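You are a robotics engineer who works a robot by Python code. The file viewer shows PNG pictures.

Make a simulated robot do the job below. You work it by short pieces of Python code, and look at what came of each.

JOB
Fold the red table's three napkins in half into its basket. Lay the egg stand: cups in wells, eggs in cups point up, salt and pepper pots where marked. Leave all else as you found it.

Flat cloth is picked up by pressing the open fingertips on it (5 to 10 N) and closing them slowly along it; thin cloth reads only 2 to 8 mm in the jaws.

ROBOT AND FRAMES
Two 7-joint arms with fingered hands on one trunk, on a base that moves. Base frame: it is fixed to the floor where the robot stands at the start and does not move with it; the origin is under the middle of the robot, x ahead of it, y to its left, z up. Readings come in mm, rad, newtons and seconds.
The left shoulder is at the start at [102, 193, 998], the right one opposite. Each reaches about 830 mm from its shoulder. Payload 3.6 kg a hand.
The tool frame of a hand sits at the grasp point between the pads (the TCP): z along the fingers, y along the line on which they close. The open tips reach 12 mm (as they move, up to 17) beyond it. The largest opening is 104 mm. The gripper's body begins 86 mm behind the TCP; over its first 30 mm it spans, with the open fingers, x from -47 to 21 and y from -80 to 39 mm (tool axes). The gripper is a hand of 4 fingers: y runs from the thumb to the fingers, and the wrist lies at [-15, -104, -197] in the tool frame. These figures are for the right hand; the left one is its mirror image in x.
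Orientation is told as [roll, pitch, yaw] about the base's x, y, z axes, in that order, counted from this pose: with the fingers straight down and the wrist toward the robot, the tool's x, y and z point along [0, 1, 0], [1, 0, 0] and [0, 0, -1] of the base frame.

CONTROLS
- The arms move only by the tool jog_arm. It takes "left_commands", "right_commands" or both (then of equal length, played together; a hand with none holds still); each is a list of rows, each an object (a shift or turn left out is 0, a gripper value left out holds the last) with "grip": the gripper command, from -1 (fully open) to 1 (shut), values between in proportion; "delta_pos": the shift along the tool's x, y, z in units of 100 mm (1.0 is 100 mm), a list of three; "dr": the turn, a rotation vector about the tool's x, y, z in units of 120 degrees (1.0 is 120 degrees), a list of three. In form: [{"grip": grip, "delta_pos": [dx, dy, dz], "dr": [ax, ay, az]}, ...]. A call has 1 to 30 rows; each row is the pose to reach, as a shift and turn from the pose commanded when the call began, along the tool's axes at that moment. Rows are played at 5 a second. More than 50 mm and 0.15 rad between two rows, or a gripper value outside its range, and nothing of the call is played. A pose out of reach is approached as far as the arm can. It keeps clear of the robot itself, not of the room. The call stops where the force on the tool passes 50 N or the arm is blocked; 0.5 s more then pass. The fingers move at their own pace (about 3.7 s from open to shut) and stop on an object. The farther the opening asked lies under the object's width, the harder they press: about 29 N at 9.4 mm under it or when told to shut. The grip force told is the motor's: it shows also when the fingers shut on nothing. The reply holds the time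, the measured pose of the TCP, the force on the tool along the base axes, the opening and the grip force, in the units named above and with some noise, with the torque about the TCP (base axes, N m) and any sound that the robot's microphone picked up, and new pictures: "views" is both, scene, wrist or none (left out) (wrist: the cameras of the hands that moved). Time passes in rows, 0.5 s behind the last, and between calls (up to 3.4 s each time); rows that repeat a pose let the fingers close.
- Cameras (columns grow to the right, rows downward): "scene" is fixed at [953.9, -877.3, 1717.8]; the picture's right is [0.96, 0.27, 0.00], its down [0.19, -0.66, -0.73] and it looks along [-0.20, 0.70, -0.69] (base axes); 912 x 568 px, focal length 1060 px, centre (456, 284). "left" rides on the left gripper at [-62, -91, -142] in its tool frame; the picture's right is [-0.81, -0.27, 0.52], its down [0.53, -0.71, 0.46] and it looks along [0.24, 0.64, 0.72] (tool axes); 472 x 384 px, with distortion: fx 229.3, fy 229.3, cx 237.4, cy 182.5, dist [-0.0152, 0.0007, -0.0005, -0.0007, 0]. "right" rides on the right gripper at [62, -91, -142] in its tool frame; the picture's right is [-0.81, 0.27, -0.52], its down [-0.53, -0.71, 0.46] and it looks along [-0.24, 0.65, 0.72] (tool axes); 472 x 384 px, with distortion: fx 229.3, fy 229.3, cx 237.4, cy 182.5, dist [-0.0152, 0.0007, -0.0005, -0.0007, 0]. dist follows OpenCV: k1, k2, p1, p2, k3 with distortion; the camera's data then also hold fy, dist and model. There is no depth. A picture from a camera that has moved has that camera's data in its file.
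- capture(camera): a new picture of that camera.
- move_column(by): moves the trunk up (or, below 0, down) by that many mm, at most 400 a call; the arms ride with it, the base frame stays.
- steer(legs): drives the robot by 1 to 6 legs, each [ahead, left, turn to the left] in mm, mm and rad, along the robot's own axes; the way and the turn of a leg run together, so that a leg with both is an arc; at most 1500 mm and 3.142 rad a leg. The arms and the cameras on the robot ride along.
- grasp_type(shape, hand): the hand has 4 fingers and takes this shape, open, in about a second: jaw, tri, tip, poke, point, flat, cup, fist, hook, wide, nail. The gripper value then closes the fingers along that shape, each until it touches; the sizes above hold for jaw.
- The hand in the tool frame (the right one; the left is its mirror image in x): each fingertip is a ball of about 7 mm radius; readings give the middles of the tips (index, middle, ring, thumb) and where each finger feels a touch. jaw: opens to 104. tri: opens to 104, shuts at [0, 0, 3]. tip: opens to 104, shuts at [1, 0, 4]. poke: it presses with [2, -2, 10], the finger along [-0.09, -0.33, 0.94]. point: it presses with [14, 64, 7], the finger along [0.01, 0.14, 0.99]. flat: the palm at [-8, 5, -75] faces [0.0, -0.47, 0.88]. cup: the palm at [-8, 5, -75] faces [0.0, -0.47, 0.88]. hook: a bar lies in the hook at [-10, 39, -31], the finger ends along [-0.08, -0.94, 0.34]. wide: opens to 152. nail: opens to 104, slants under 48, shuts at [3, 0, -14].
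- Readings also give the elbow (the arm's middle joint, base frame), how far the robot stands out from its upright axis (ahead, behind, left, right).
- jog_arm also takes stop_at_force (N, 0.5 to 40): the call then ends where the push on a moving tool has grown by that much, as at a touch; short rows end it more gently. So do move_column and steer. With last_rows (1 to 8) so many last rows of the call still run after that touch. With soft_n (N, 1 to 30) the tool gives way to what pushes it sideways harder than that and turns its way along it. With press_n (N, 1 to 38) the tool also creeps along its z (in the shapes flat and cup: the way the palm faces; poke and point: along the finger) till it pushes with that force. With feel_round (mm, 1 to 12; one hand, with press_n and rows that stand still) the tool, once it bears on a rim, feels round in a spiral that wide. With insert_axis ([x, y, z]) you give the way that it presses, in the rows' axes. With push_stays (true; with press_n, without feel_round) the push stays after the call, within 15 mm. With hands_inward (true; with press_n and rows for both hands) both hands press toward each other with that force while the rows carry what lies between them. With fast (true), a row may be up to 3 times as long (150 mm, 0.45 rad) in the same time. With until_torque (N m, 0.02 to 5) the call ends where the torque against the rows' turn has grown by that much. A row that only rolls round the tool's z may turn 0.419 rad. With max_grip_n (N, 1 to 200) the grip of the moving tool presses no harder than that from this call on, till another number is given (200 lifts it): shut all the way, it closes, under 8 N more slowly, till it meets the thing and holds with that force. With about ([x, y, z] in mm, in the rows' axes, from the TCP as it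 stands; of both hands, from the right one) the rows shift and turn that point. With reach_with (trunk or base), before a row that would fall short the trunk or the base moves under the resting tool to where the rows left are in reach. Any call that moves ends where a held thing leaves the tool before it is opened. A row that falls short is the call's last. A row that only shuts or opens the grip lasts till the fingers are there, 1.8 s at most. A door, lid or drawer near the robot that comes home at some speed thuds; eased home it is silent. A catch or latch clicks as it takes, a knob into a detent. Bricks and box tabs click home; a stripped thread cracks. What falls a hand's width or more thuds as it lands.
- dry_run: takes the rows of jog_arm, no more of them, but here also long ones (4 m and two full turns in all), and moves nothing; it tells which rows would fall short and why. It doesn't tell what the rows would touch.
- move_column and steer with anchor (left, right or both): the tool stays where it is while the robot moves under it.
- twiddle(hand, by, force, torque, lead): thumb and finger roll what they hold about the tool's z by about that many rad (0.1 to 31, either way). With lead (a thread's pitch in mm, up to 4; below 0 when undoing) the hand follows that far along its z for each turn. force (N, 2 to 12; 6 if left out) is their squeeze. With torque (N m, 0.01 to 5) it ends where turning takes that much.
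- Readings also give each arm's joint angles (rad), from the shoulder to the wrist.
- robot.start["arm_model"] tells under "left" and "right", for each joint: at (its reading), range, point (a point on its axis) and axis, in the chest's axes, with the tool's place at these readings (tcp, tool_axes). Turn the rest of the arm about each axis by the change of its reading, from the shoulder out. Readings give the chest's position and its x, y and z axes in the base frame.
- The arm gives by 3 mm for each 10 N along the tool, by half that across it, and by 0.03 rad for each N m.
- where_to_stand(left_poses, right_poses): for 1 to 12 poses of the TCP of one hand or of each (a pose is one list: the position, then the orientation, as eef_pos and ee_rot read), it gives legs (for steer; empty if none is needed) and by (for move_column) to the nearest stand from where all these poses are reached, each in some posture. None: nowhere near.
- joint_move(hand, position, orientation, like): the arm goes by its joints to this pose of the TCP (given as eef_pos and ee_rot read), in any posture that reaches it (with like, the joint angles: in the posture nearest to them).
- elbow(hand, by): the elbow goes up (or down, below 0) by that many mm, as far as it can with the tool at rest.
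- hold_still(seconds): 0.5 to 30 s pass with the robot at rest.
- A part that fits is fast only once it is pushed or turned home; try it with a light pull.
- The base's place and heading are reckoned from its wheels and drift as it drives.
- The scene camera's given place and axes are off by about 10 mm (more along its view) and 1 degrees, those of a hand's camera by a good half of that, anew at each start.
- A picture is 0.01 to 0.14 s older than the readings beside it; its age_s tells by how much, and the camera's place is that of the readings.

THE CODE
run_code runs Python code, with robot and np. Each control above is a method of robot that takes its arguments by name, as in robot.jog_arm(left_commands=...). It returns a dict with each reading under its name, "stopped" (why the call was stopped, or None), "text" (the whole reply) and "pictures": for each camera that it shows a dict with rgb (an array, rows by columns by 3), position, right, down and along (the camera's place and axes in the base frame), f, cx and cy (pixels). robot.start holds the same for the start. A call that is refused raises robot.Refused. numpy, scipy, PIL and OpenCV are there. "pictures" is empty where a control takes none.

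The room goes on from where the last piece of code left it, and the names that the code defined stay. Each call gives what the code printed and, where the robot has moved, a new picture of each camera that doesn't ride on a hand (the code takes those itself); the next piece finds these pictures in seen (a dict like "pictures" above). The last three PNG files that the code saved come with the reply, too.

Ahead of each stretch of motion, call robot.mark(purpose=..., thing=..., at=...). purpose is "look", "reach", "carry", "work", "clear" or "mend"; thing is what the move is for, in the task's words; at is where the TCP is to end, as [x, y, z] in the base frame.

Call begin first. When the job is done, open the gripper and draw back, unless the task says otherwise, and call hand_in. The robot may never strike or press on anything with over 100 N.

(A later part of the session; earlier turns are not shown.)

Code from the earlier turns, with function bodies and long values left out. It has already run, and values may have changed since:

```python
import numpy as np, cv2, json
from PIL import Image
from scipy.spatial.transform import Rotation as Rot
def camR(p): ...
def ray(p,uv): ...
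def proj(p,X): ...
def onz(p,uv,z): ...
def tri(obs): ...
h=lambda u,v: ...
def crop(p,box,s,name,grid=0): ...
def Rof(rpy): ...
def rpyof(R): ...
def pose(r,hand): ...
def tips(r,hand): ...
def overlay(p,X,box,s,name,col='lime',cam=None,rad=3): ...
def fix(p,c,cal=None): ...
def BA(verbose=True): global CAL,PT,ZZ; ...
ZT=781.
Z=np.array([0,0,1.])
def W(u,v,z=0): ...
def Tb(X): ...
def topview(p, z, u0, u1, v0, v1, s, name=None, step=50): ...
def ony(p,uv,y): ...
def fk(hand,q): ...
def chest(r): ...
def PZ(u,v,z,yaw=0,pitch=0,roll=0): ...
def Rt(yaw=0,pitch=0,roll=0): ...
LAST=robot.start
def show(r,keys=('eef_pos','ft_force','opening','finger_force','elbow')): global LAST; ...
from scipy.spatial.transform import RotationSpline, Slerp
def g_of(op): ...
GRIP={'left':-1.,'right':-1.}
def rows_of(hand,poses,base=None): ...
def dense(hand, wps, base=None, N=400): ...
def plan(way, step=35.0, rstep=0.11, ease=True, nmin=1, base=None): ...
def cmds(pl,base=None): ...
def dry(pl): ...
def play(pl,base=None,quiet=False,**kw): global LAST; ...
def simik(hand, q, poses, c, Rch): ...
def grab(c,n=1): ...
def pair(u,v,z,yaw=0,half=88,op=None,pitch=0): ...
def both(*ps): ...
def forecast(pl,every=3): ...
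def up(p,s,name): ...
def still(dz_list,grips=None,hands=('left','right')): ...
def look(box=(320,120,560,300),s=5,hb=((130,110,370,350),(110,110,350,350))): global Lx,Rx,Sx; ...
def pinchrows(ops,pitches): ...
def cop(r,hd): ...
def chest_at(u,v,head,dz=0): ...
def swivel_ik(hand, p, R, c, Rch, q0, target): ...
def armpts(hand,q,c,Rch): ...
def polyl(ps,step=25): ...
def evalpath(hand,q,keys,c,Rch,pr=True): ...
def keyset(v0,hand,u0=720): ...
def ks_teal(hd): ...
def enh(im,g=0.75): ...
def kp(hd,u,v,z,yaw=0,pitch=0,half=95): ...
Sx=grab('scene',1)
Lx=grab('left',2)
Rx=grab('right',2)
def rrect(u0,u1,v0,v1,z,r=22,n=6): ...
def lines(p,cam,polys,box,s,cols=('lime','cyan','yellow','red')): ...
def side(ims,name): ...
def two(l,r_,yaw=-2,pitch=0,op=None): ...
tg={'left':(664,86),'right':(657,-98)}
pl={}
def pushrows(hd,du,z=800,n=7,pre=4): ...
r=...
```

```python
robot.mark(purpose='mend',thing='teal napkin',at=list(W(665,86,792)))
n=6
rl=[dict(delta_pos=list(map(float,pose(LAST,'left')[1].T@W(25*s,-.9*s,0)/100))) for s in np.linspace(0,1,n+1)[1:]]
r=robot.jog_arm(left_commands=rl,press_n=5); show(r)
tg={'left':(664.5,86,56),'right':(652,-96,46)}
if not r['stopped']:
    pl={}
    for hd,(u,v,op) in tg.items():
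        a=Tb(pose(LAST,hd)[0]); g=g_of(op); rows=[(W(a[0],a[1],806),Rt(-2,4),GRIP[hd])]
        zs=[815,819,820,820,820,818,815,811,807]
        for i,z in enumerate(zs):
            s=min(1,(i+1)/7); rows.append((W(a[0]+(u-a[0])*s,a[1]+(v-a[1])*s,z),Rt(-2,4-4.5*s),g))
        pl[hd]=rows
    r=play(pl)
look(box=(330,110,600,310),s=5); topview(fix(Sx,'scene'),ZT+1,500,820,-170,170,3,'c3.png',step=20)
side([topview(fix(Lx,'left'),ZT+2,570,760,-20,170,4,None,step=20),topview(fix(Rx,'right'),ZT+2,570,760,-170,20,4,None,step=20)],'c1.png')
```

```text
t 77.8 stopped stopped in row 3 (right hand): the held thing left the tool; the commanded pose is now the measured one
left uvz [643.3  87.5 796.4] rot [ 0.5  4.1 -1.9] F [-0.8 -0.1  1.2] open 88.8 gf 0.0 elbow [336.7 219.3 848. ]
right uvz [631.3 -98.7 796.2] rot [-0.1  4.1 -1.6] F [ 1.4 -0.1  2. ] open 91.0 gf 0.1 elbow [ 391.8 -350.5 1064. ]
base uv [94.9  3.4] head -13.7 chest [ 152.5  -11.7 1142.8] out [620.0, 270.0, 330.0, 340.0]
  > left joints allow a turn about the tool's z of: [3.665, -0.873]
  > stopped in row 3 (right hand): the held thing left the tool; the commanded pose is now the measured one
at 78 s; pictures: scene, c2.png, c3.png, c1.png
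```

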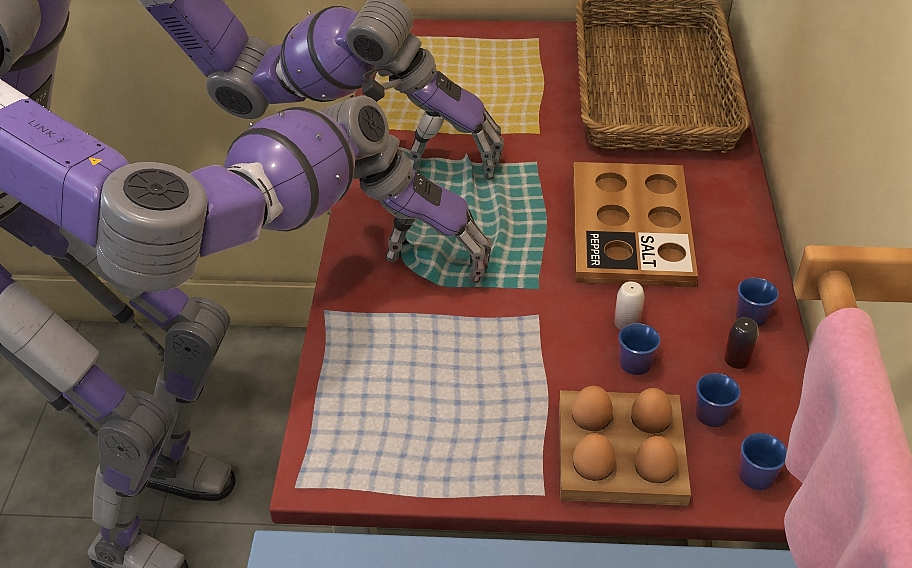

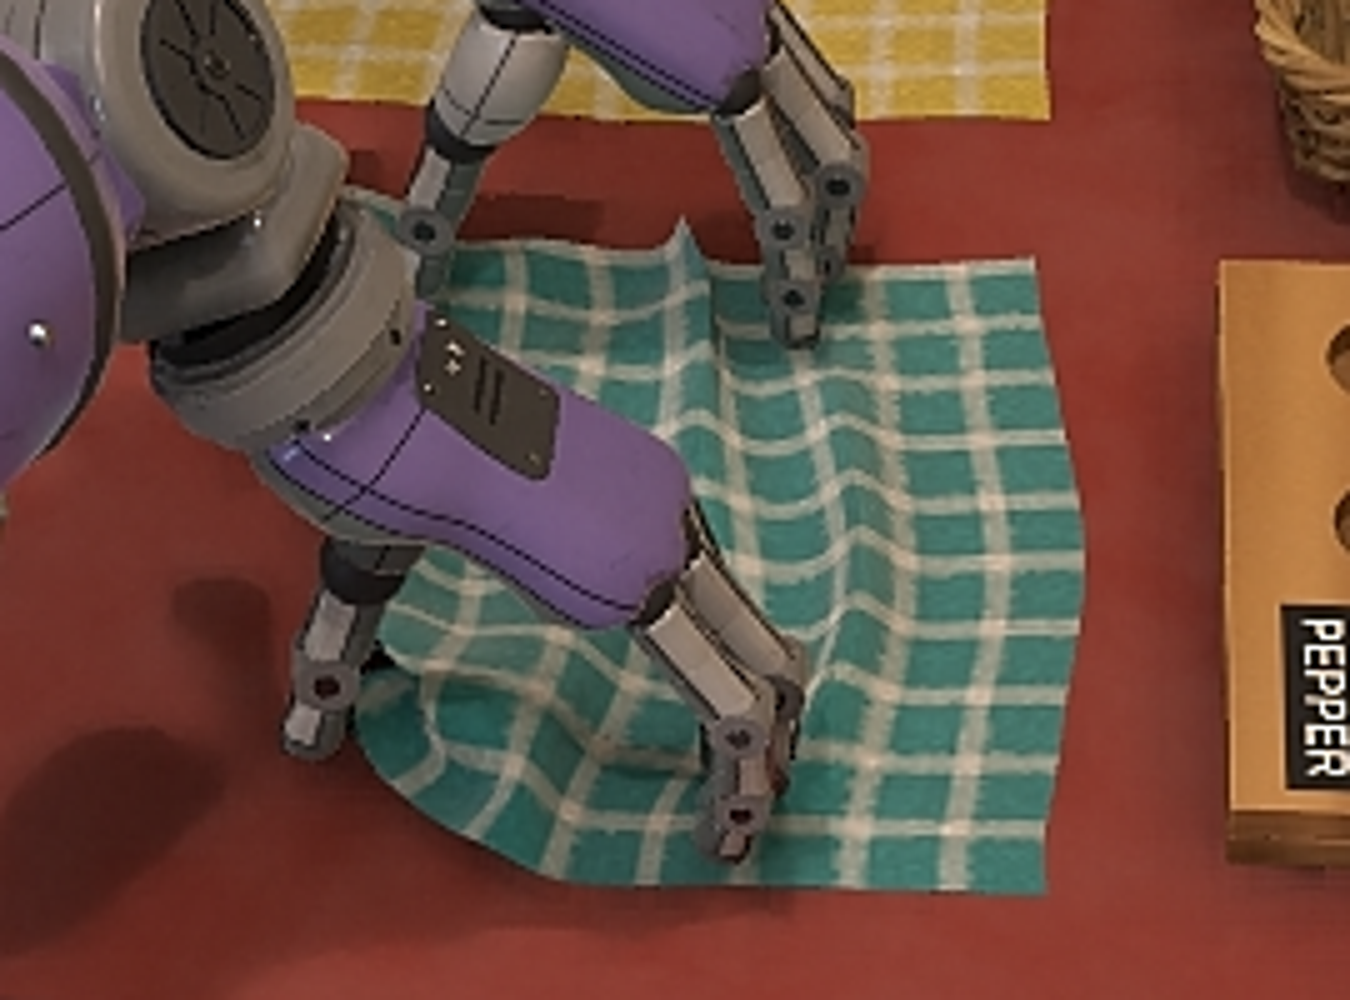

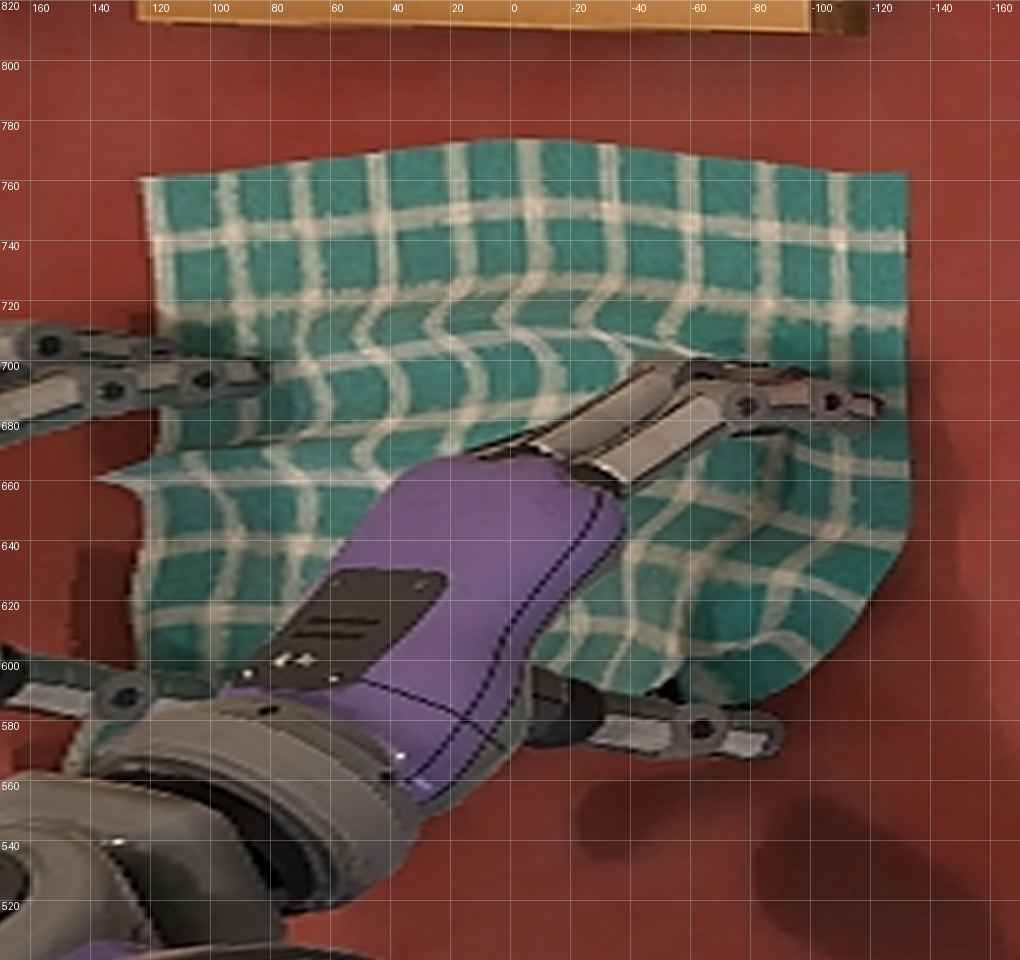

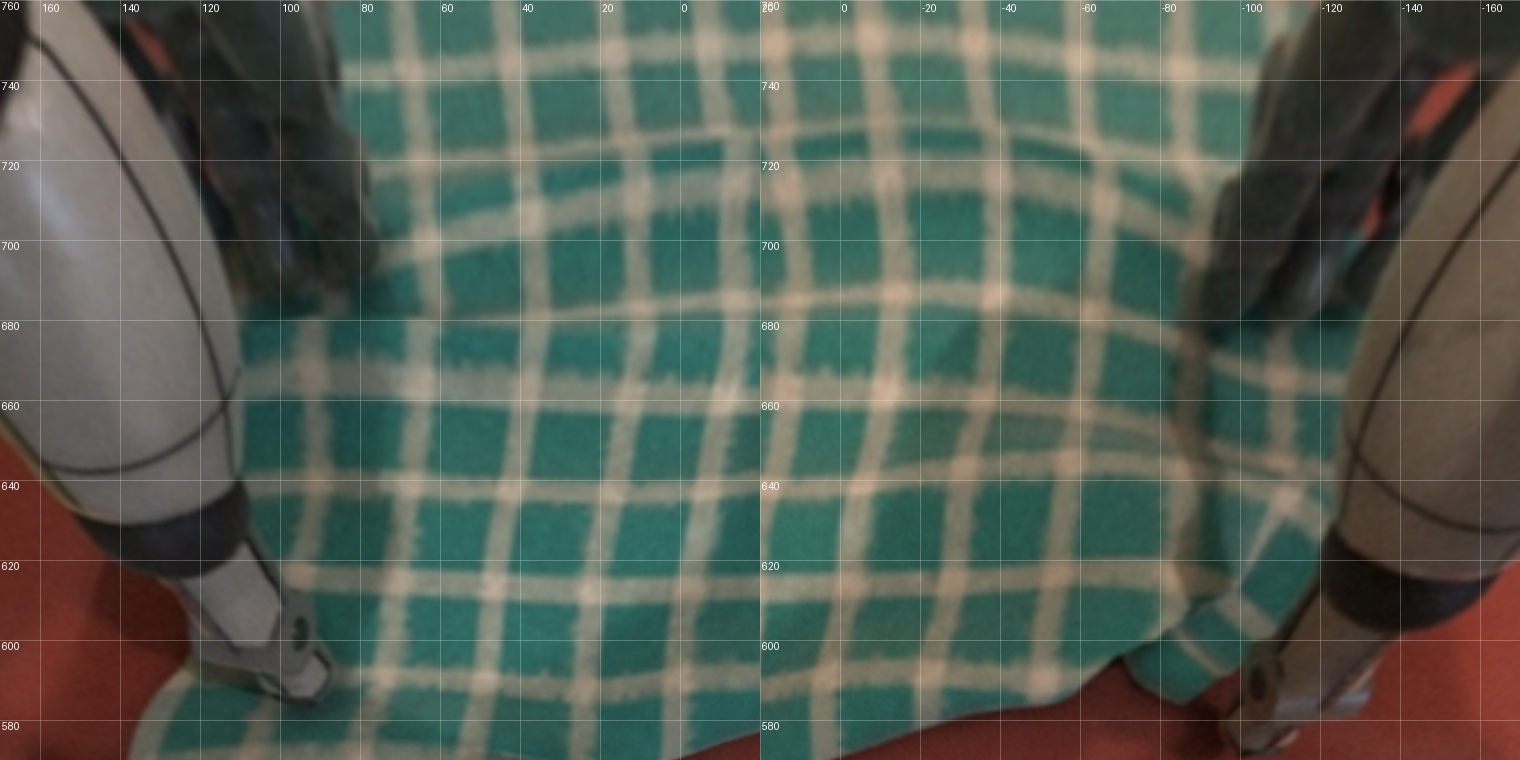

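```python
robot.mark(purpose='reach',thing='teal napkin',at=list(W(657,88,792)))
tg={'left':(657.5,88,39),'right':(648,-98,39)}
def hop(tg,z1=824,zend=807,n=11,pitch=-0.2,yaw=-2):
    pl={}
    for hd,(u,v,op) in tg.items():
        p,R=pose(LAST,hd); a=Tb(p); g=g_of(op); rows=[(W(a[0],a[1],a[2]+10),R,GRIP[hd])]
        zs=np.interp(np.linspace(0,1,n),[0,.15,.6,.8,1],[z1-5,z1,z1,(z1+zend)/2+3,zend]); sl=Slerp([0,1],Rot.from_matrix([R,Rt(yaw,pitch)]))
        for i,z in enumerate(zs):
            s=min(1,(i+1)/(n-2)); rows.append((W(a[0]+(u-a[0])*s,a[1]+(v-a[1])*s,z),sl(s).as_matrix(),g))
        pl[hd]=rows
    return pl
r=play(hop(tg))
if not r['stopped']:
    r=robot.jog_arm(**still([6,9,10,10,10,10,10]),press_n=8); show(r); print(cop(r,'left'),cop(r,'right'))
look(box=(330,110,600,310),s=5)
```

```text
t 80.6 stopped None
left uvz [658.2  87.9 805.8] rot [ 0.1  0.2 -2. ] F [ 0.2  0.1 -0.2] open 38.3 gf 0.0 elbow [339.1 220.7 849. ]
right uvz [648.1 -98.1 805.6] rot [ 0.1  0.2 -2.1] F [-0.3 -0.4  0.4] open 38.6 gf 0.0 elbow [ 393.3 -348.8 1065. ]
base uv [95.   3.3] head -13.7 chest [ 152.9  -11.7 1142.8] out [630.0, 270.0, 330.0, 330.0]
  > left joints allow a turn about the tool's z of: [3.84, -1.047]
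  > right joints allow a turn about the tool's z of: [1.92, -0.698]
t 82.5 stopped None
left uvz [658.7  87.8 792.1] rot [-0.  -0.3 -1.9] F [-1.1  0.7  8. ] open 37.5 gf 0.1 elbow [331.1 221.6 846. ]
right uvz [648.4 -97.3 792.1] rot [ 0.1  0.1 -2.1] F [-0.4 -1.2  6.5] open 39.2 gf 0.1 elbow [ 393.  -345.6 1057. ]
base uv [95.   3.3] head -13.7 chest [ 151.8  -11.8 1142.9] out [630.0, 270.0, 330.0, 330.0]
  > left joints allow a turn about the tool's z of: [3.665, -1.047]
  > right joints allow a turn about the tool's z of: [1.745, -0.698]
12.1 -12.7
at 82 s; pictures: scene, c1.png, c2.png
```

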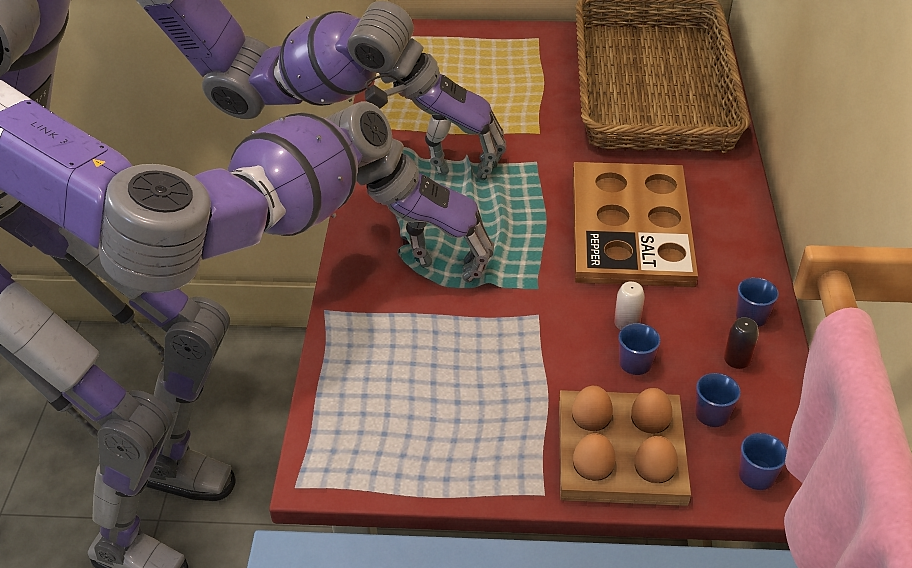

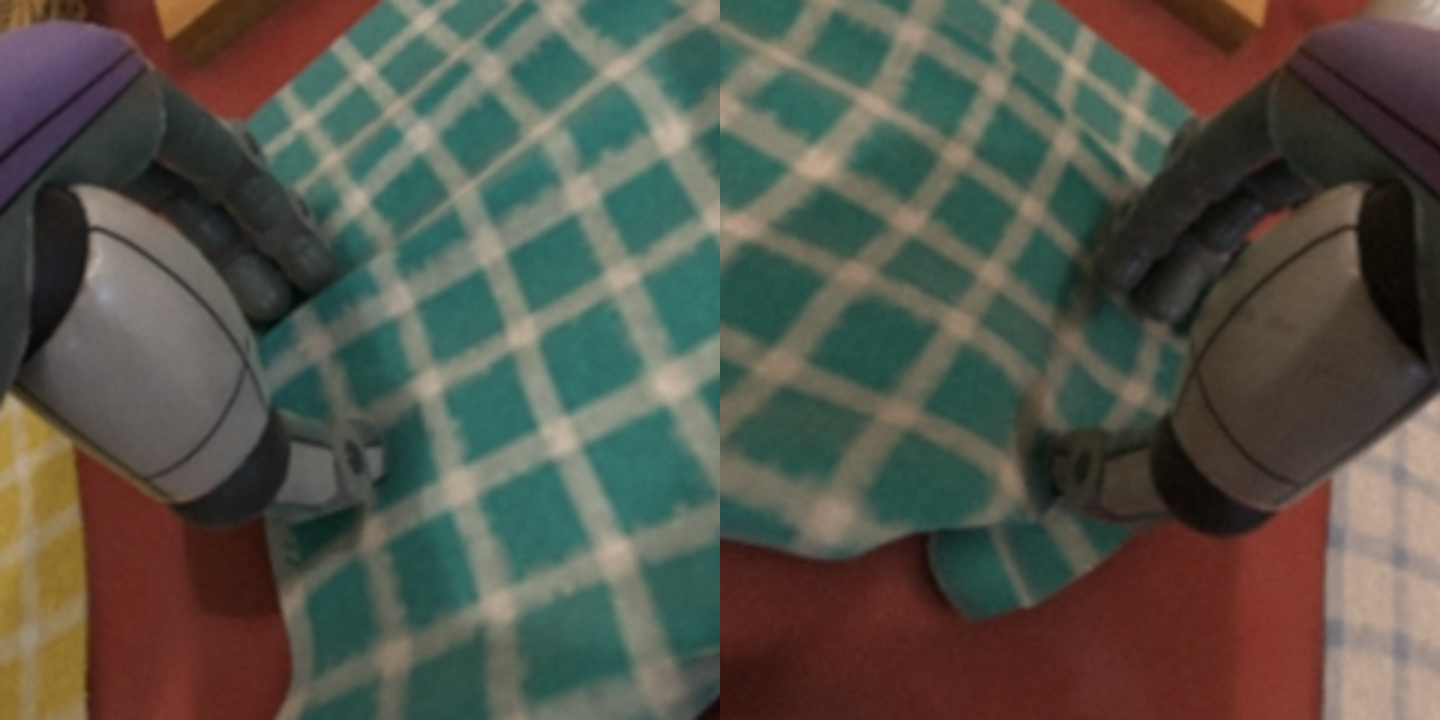

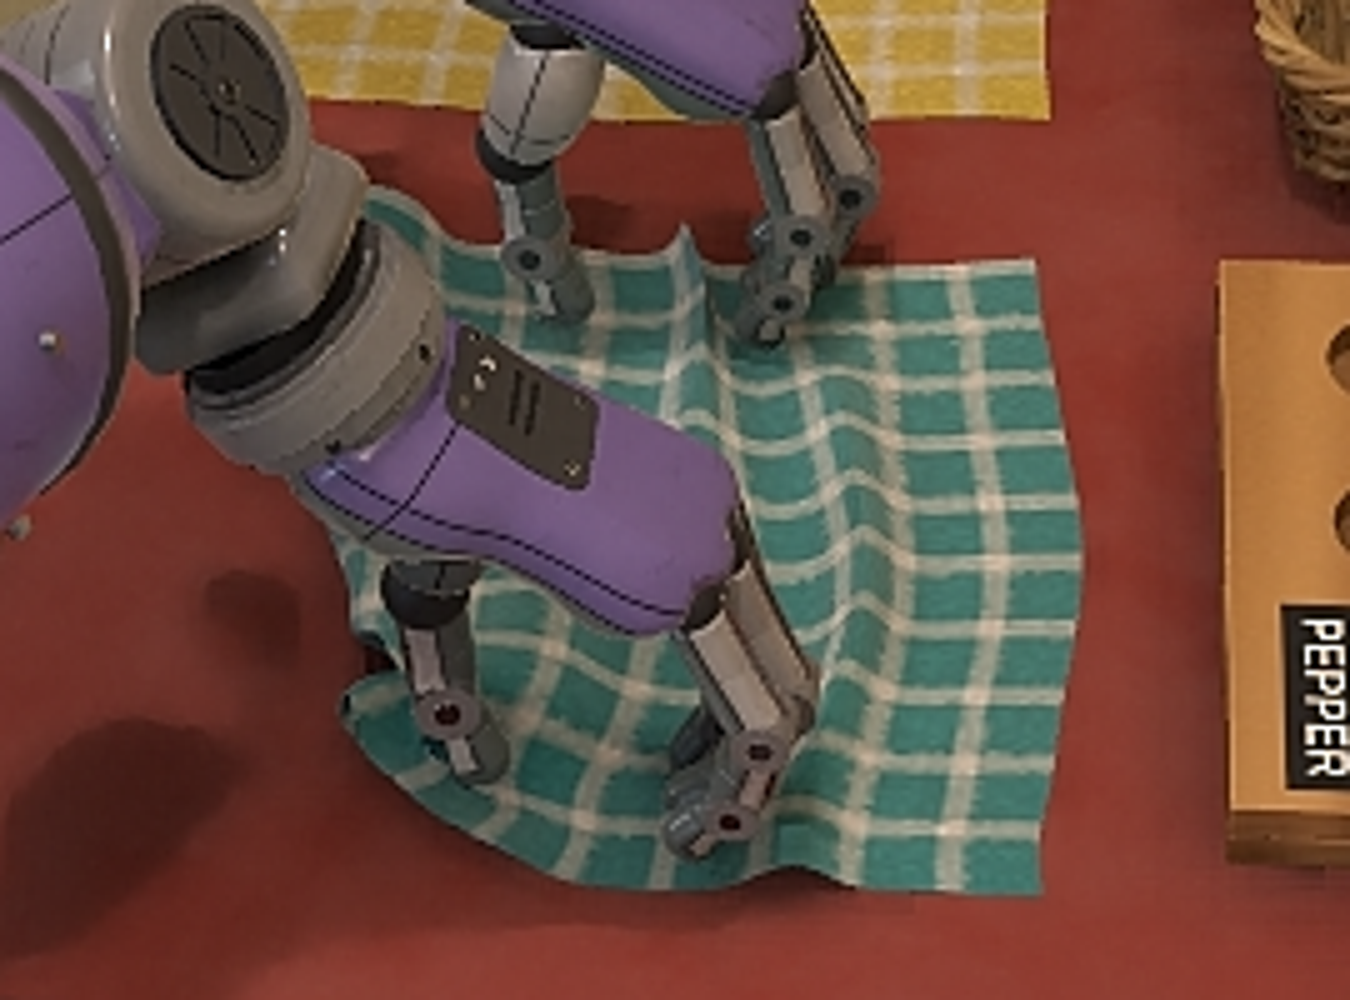

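```python
robot.mark(purpose='work',thing='teal napkin',at=list(W(674,88,792)))
def gather(fw,pit,n=12,nf=7,first=1,op0=None):
    rows=[dict(grip=g_of(op0),delta_pos=[0,0,0],dr=[pit/120,0,0]) for i in range(first)]
    return rows+[dict(grip=1.,delta_pos=[0,fw*min(1,(i+1)/nf)/100,0],dr=[pit/120,0,0]) for i in range(n)]
r=robot.jog_arm(left_commands=gather(15,-.8,op0=39),right_commands=gather(16,-.1,op0=39),press_n=8,max_grip_n=7); GRIP.update(left=1.,right=1.); show(r)
r=robot.hold_still(seconds=0.5); show(r)
print(cop(r,'left'),cop(r,'right'),r['left_fingertips'],r['right_fingertips'])
look(box=(370,120,570,310),s=6)
```

```text
t 85.6 stopped None
left uvz [672.9  86.2 791.6] rot [-0.  -1.1 -2. ] F [ 0.8 -1.2  7.7] open 1.6 gf 7.1 elbow [338.9 219.8 849. ]
right uvz [662.4 -97.  791.9] rot [ 0.2  0.3 -2. ] F [-5.5 -0.  10.1] open 0.0 gf 7.5 elbow [ 396.8 -338.3 1058. ]
base uv [95.   3.3] head -13.7 chest [ 151.2  -11.8 1142.9] out [620.0, 270.0, 330.0, 320.0]
  > right_touch: [-, -, -, [3.0, -20.9, 11.7]]
  > left joints allow a turn about the tool's z of: [3.665, -1.047]
  > right joints allow a turn about the tool's z of: [1.571, -0.698]
t 86.1 stopped None
left uvz [672.9  86.2 791.6] rot [-0.  -1.1 -2. ] F [ 0.7 -1.3  7.6] open 1.6 gf 6.8 elbow [338.9 219.8 849. ]
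right uvz [662.4 -96.9 791.9] rot [ 0.2  0.3 -2. ] F [-5.5  0.1  9.9] open 0.0 gf 7.5 elbow [ 396.8 -338.3 1058. ]
base uv [95.   3.3] head -13.7 chest [ 151.3  -11.9 1142.9] out [620.0, 270.0, 330.0, 320.0]
  > right_touch: [-, -, -, [2.3, -20.7, 11.4]]
-14.5 -20.8 [[-6.5, -4.8, 1.2], [10.7, -1.2, 3.1], [27.6, -1.4, -0.4], [-0.2, -15.3, 2.2]] [[5.7, -4.3, 2.0], [-11.3, -0.3, 3.0], [-27.0, -0.1, -0.5], [-0.1, -17.6, 3.0]]
at 86 s; pictures: scene, c1.png, c2.png
```

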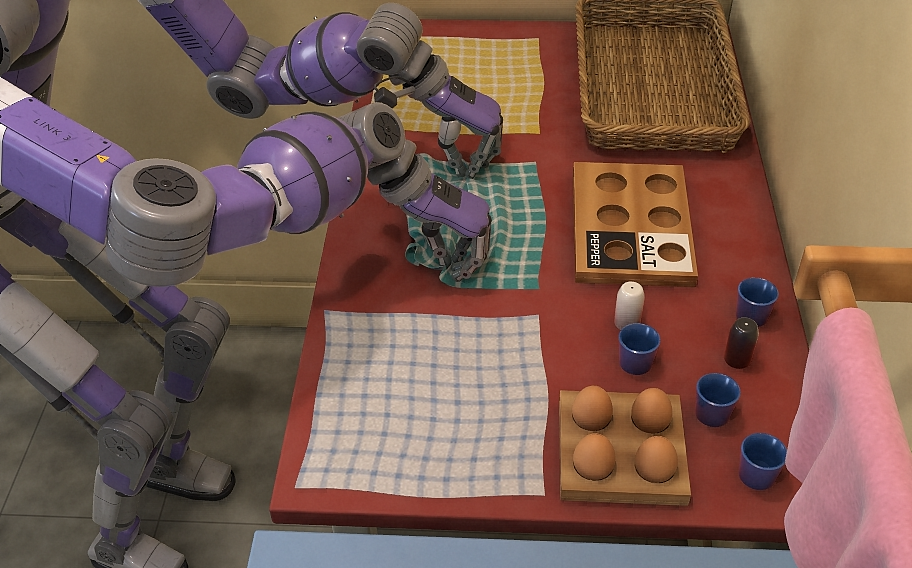

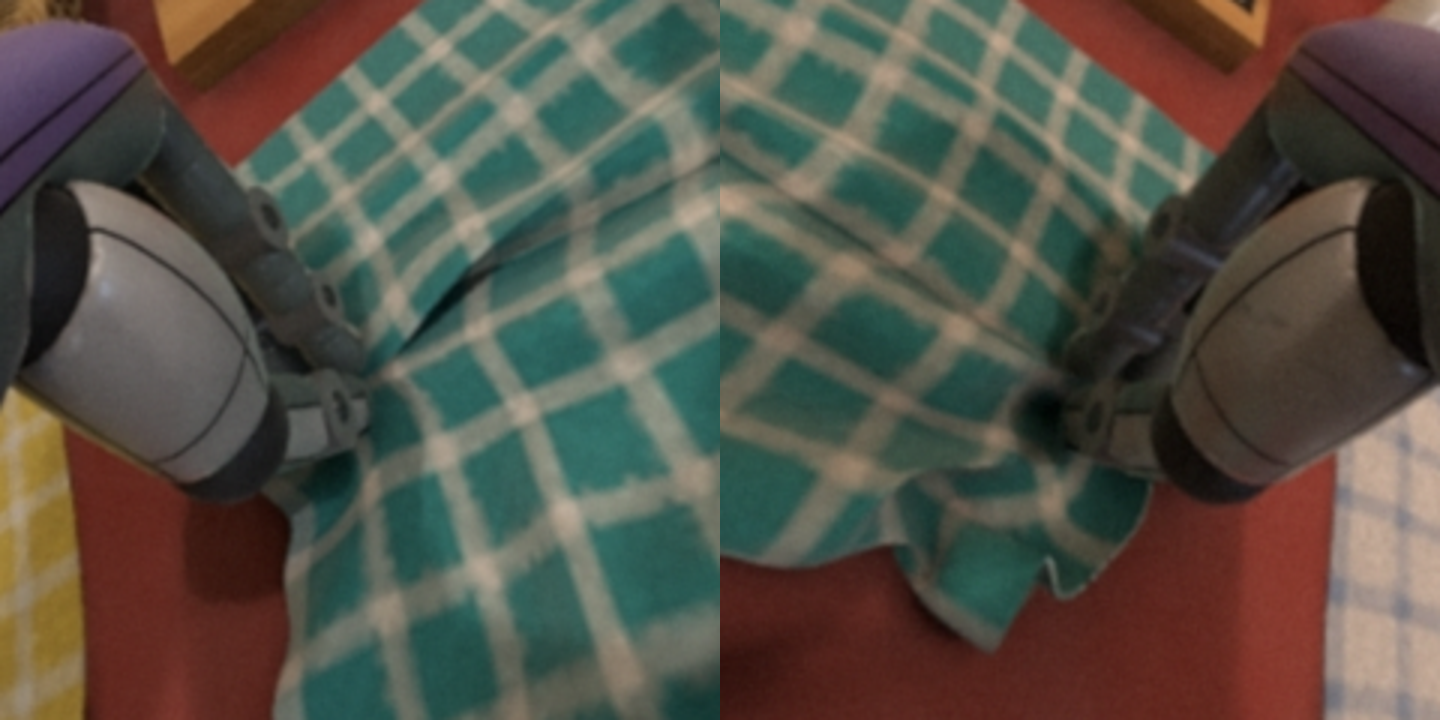

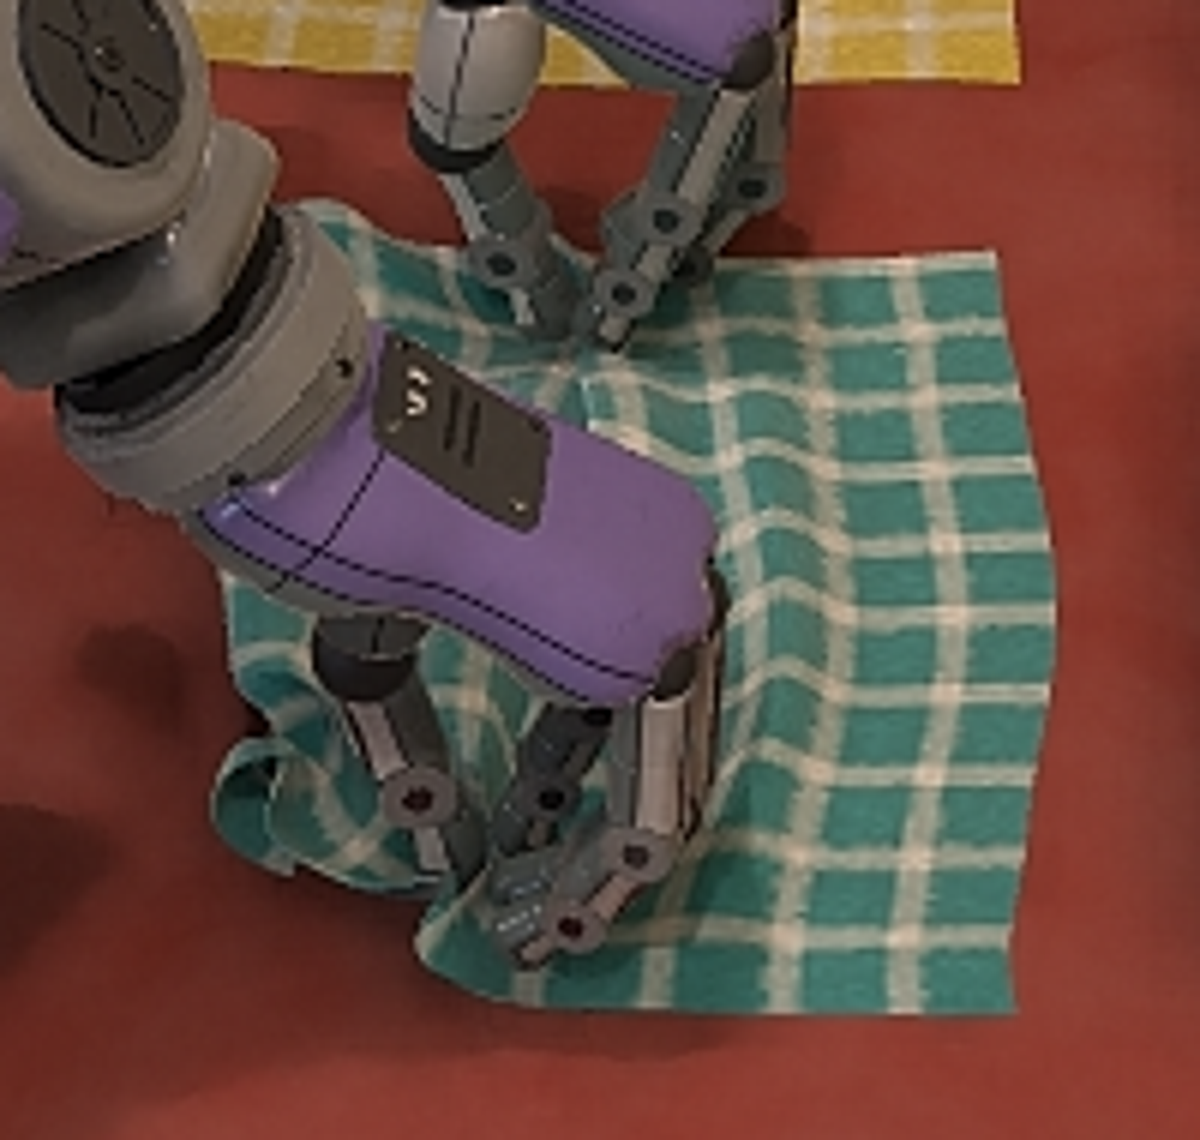

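```python
robot.mark(purpose='carry',thing='teal napkin',at=list(W(720,85,1000)))
pl=plan(both(two((673,87,812),(662,-98,812),-2,0),pair(676,-5,925,-4,95,None,-6),pair(700,-8,1000,-12,96,None,-14)),step=22)
for hd in pl: 
    p,R=pose(LAST,hd); pl[hd]=[(p+Z*4,R,1.)]+pl[hd]
r=play(pl)
Sx=grab('scene',1);Lx=grab('left',2);Rx=grab('right',2)
up(Lx,2,'c1.png');up(Rx,2,'c2.png');crop(Sx,(380,0,640,260),5,'c3.png')
```

```text
t 89.2 stopped None
left uvz [721.3  87.  995.1] rot [ -1.8 -13.5 -11.9] F [ 0.2 -0.3 -0.2] open 0.8 gf 7.1 elbow [442.  212.4 920. ]
right uvz [ 680.4 -102.8  995.7] rot [ -1.3 -14.3 -12. ] F [0.5 0.2 0.7] open 0.0 gf 7.3 elbow [ 402.2 -345.8 1155. ]
base uv [95.   3.3] head -13.7 chest [ 152.9  -11.8 1142.8] out [630.0, 270.0, 350.0, 320.0]
  > left joints allow a turn about the tool's z of: [3.491, -0.873]
  > right joints allow a turn about the tool's z of: [1.92, -1.047]
at 90 s; pictures: scene, c1.png, c2.png, c3.png
```

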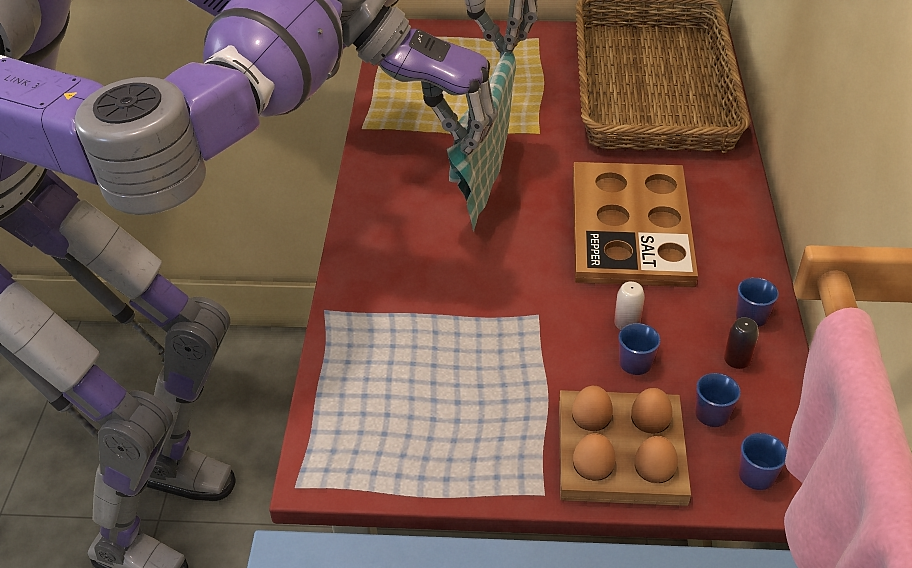

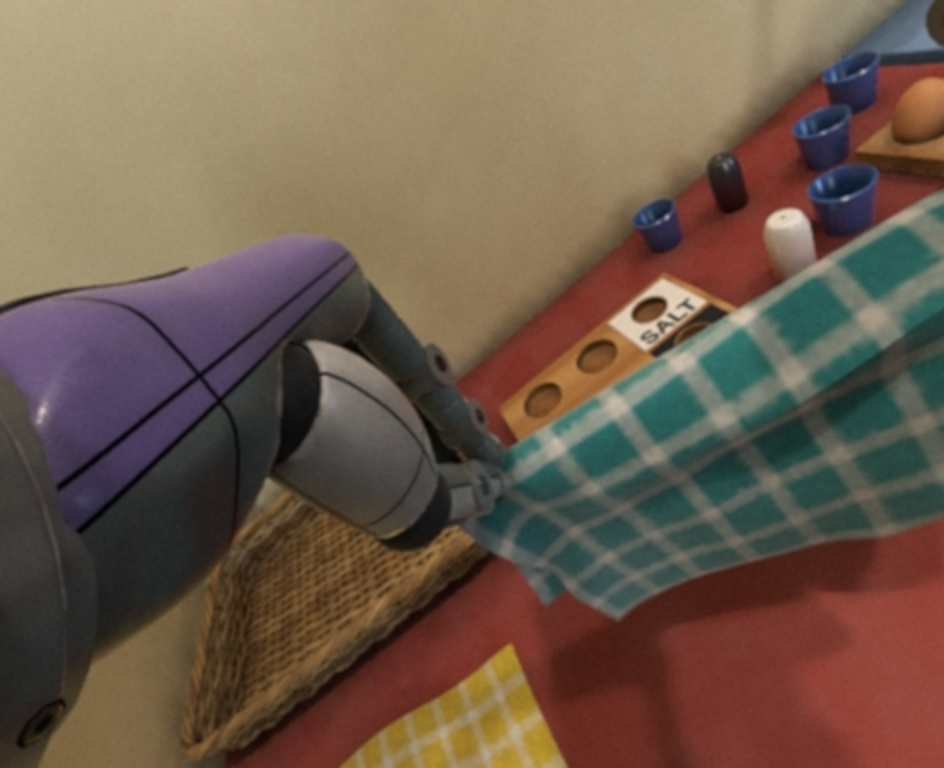

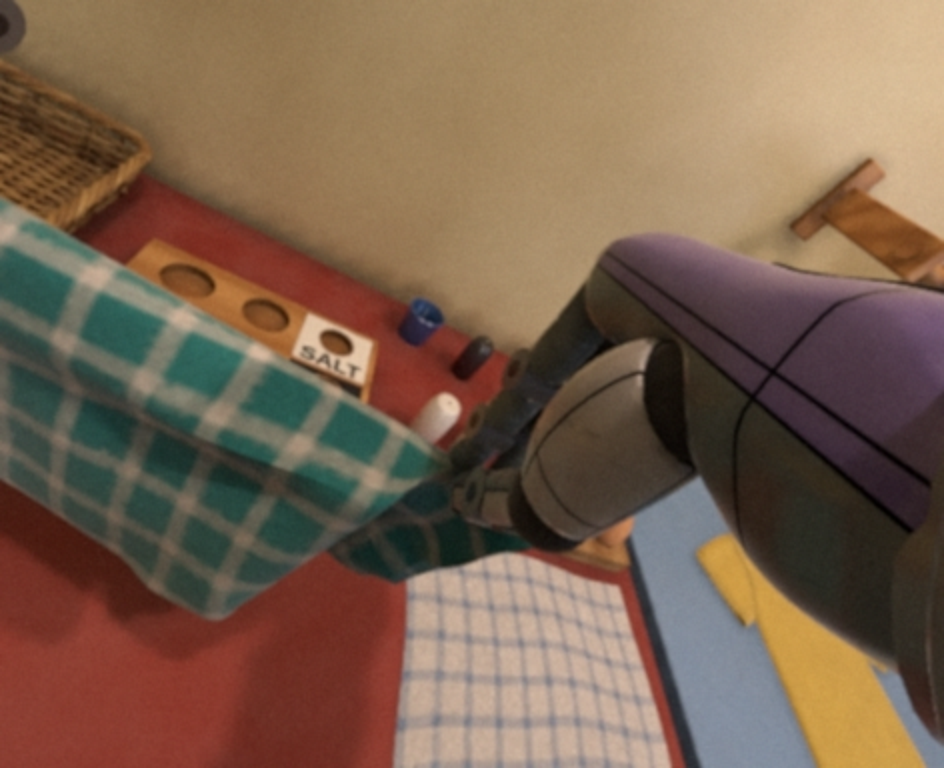

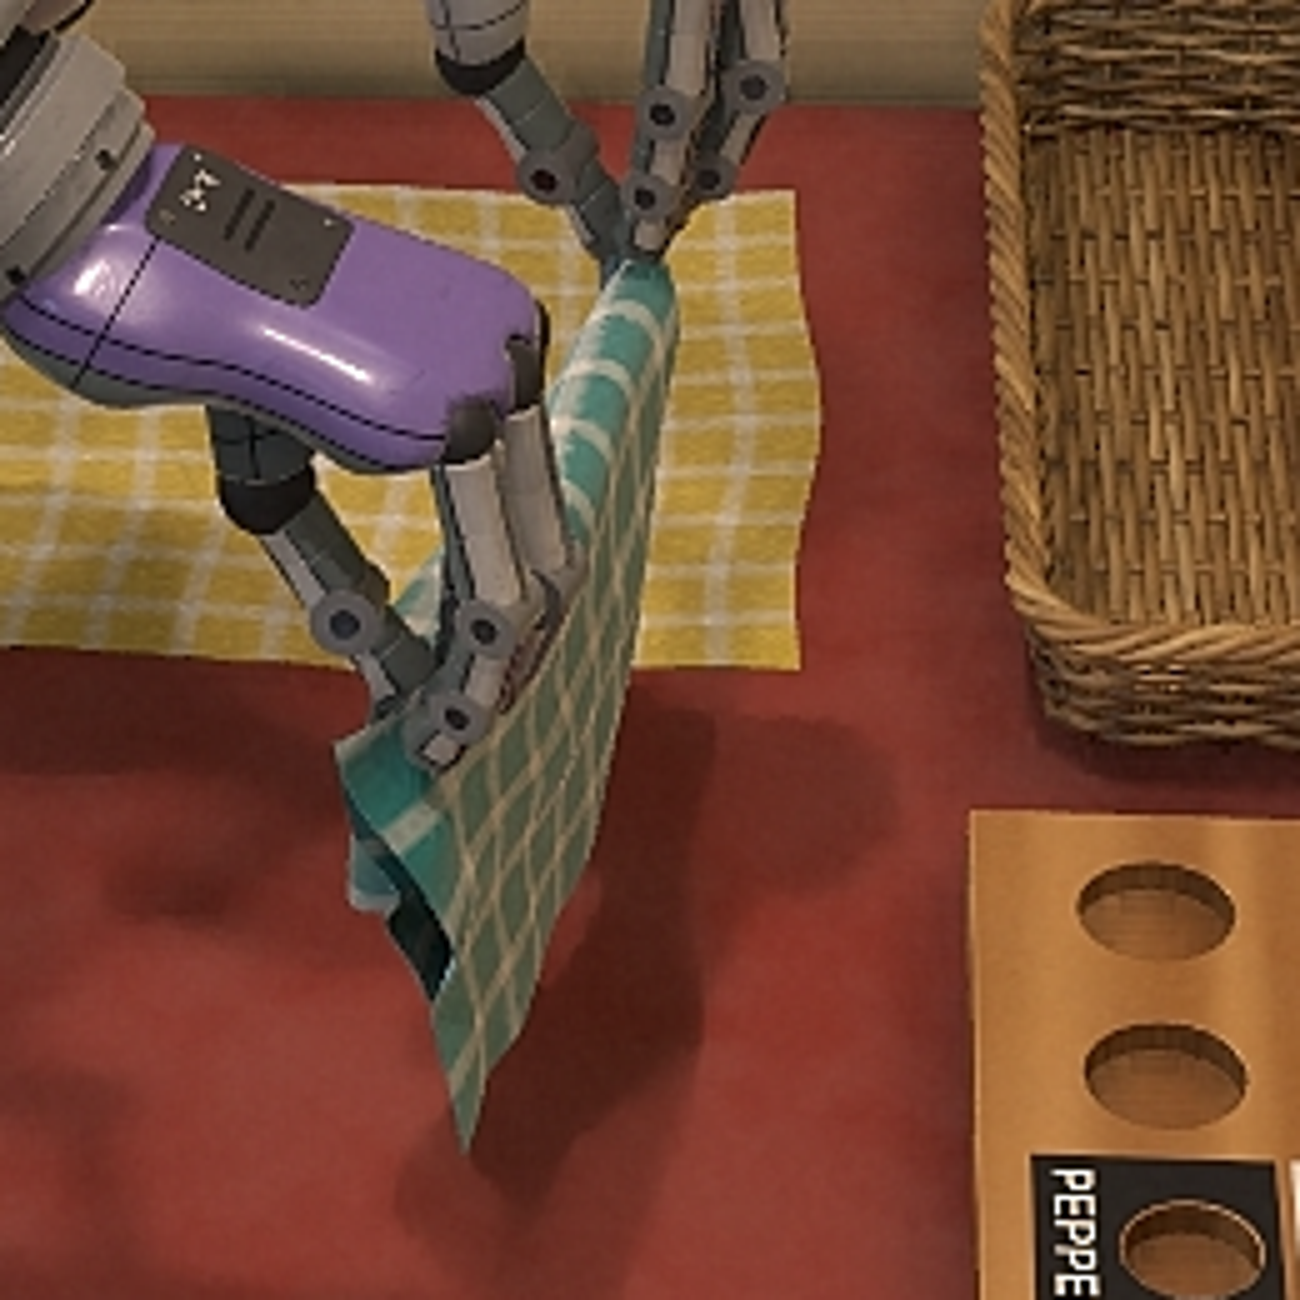

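```python
Sx=grab('scene',6);Lx=grab('left',6);Rx=grab('right',6)
enh(crop(Rx,(0,120,290,330),6,None),.6).save('c1.png')
enh(crop(Lx,(220,80,472,330),5,None),.7).save('c2.png')
enh(crop(Sx,(430,110,520,240),10,None),.65).save('c3.png')
```

```text
at 90 s; pictures: c1.png, c2.png, c3.png
```

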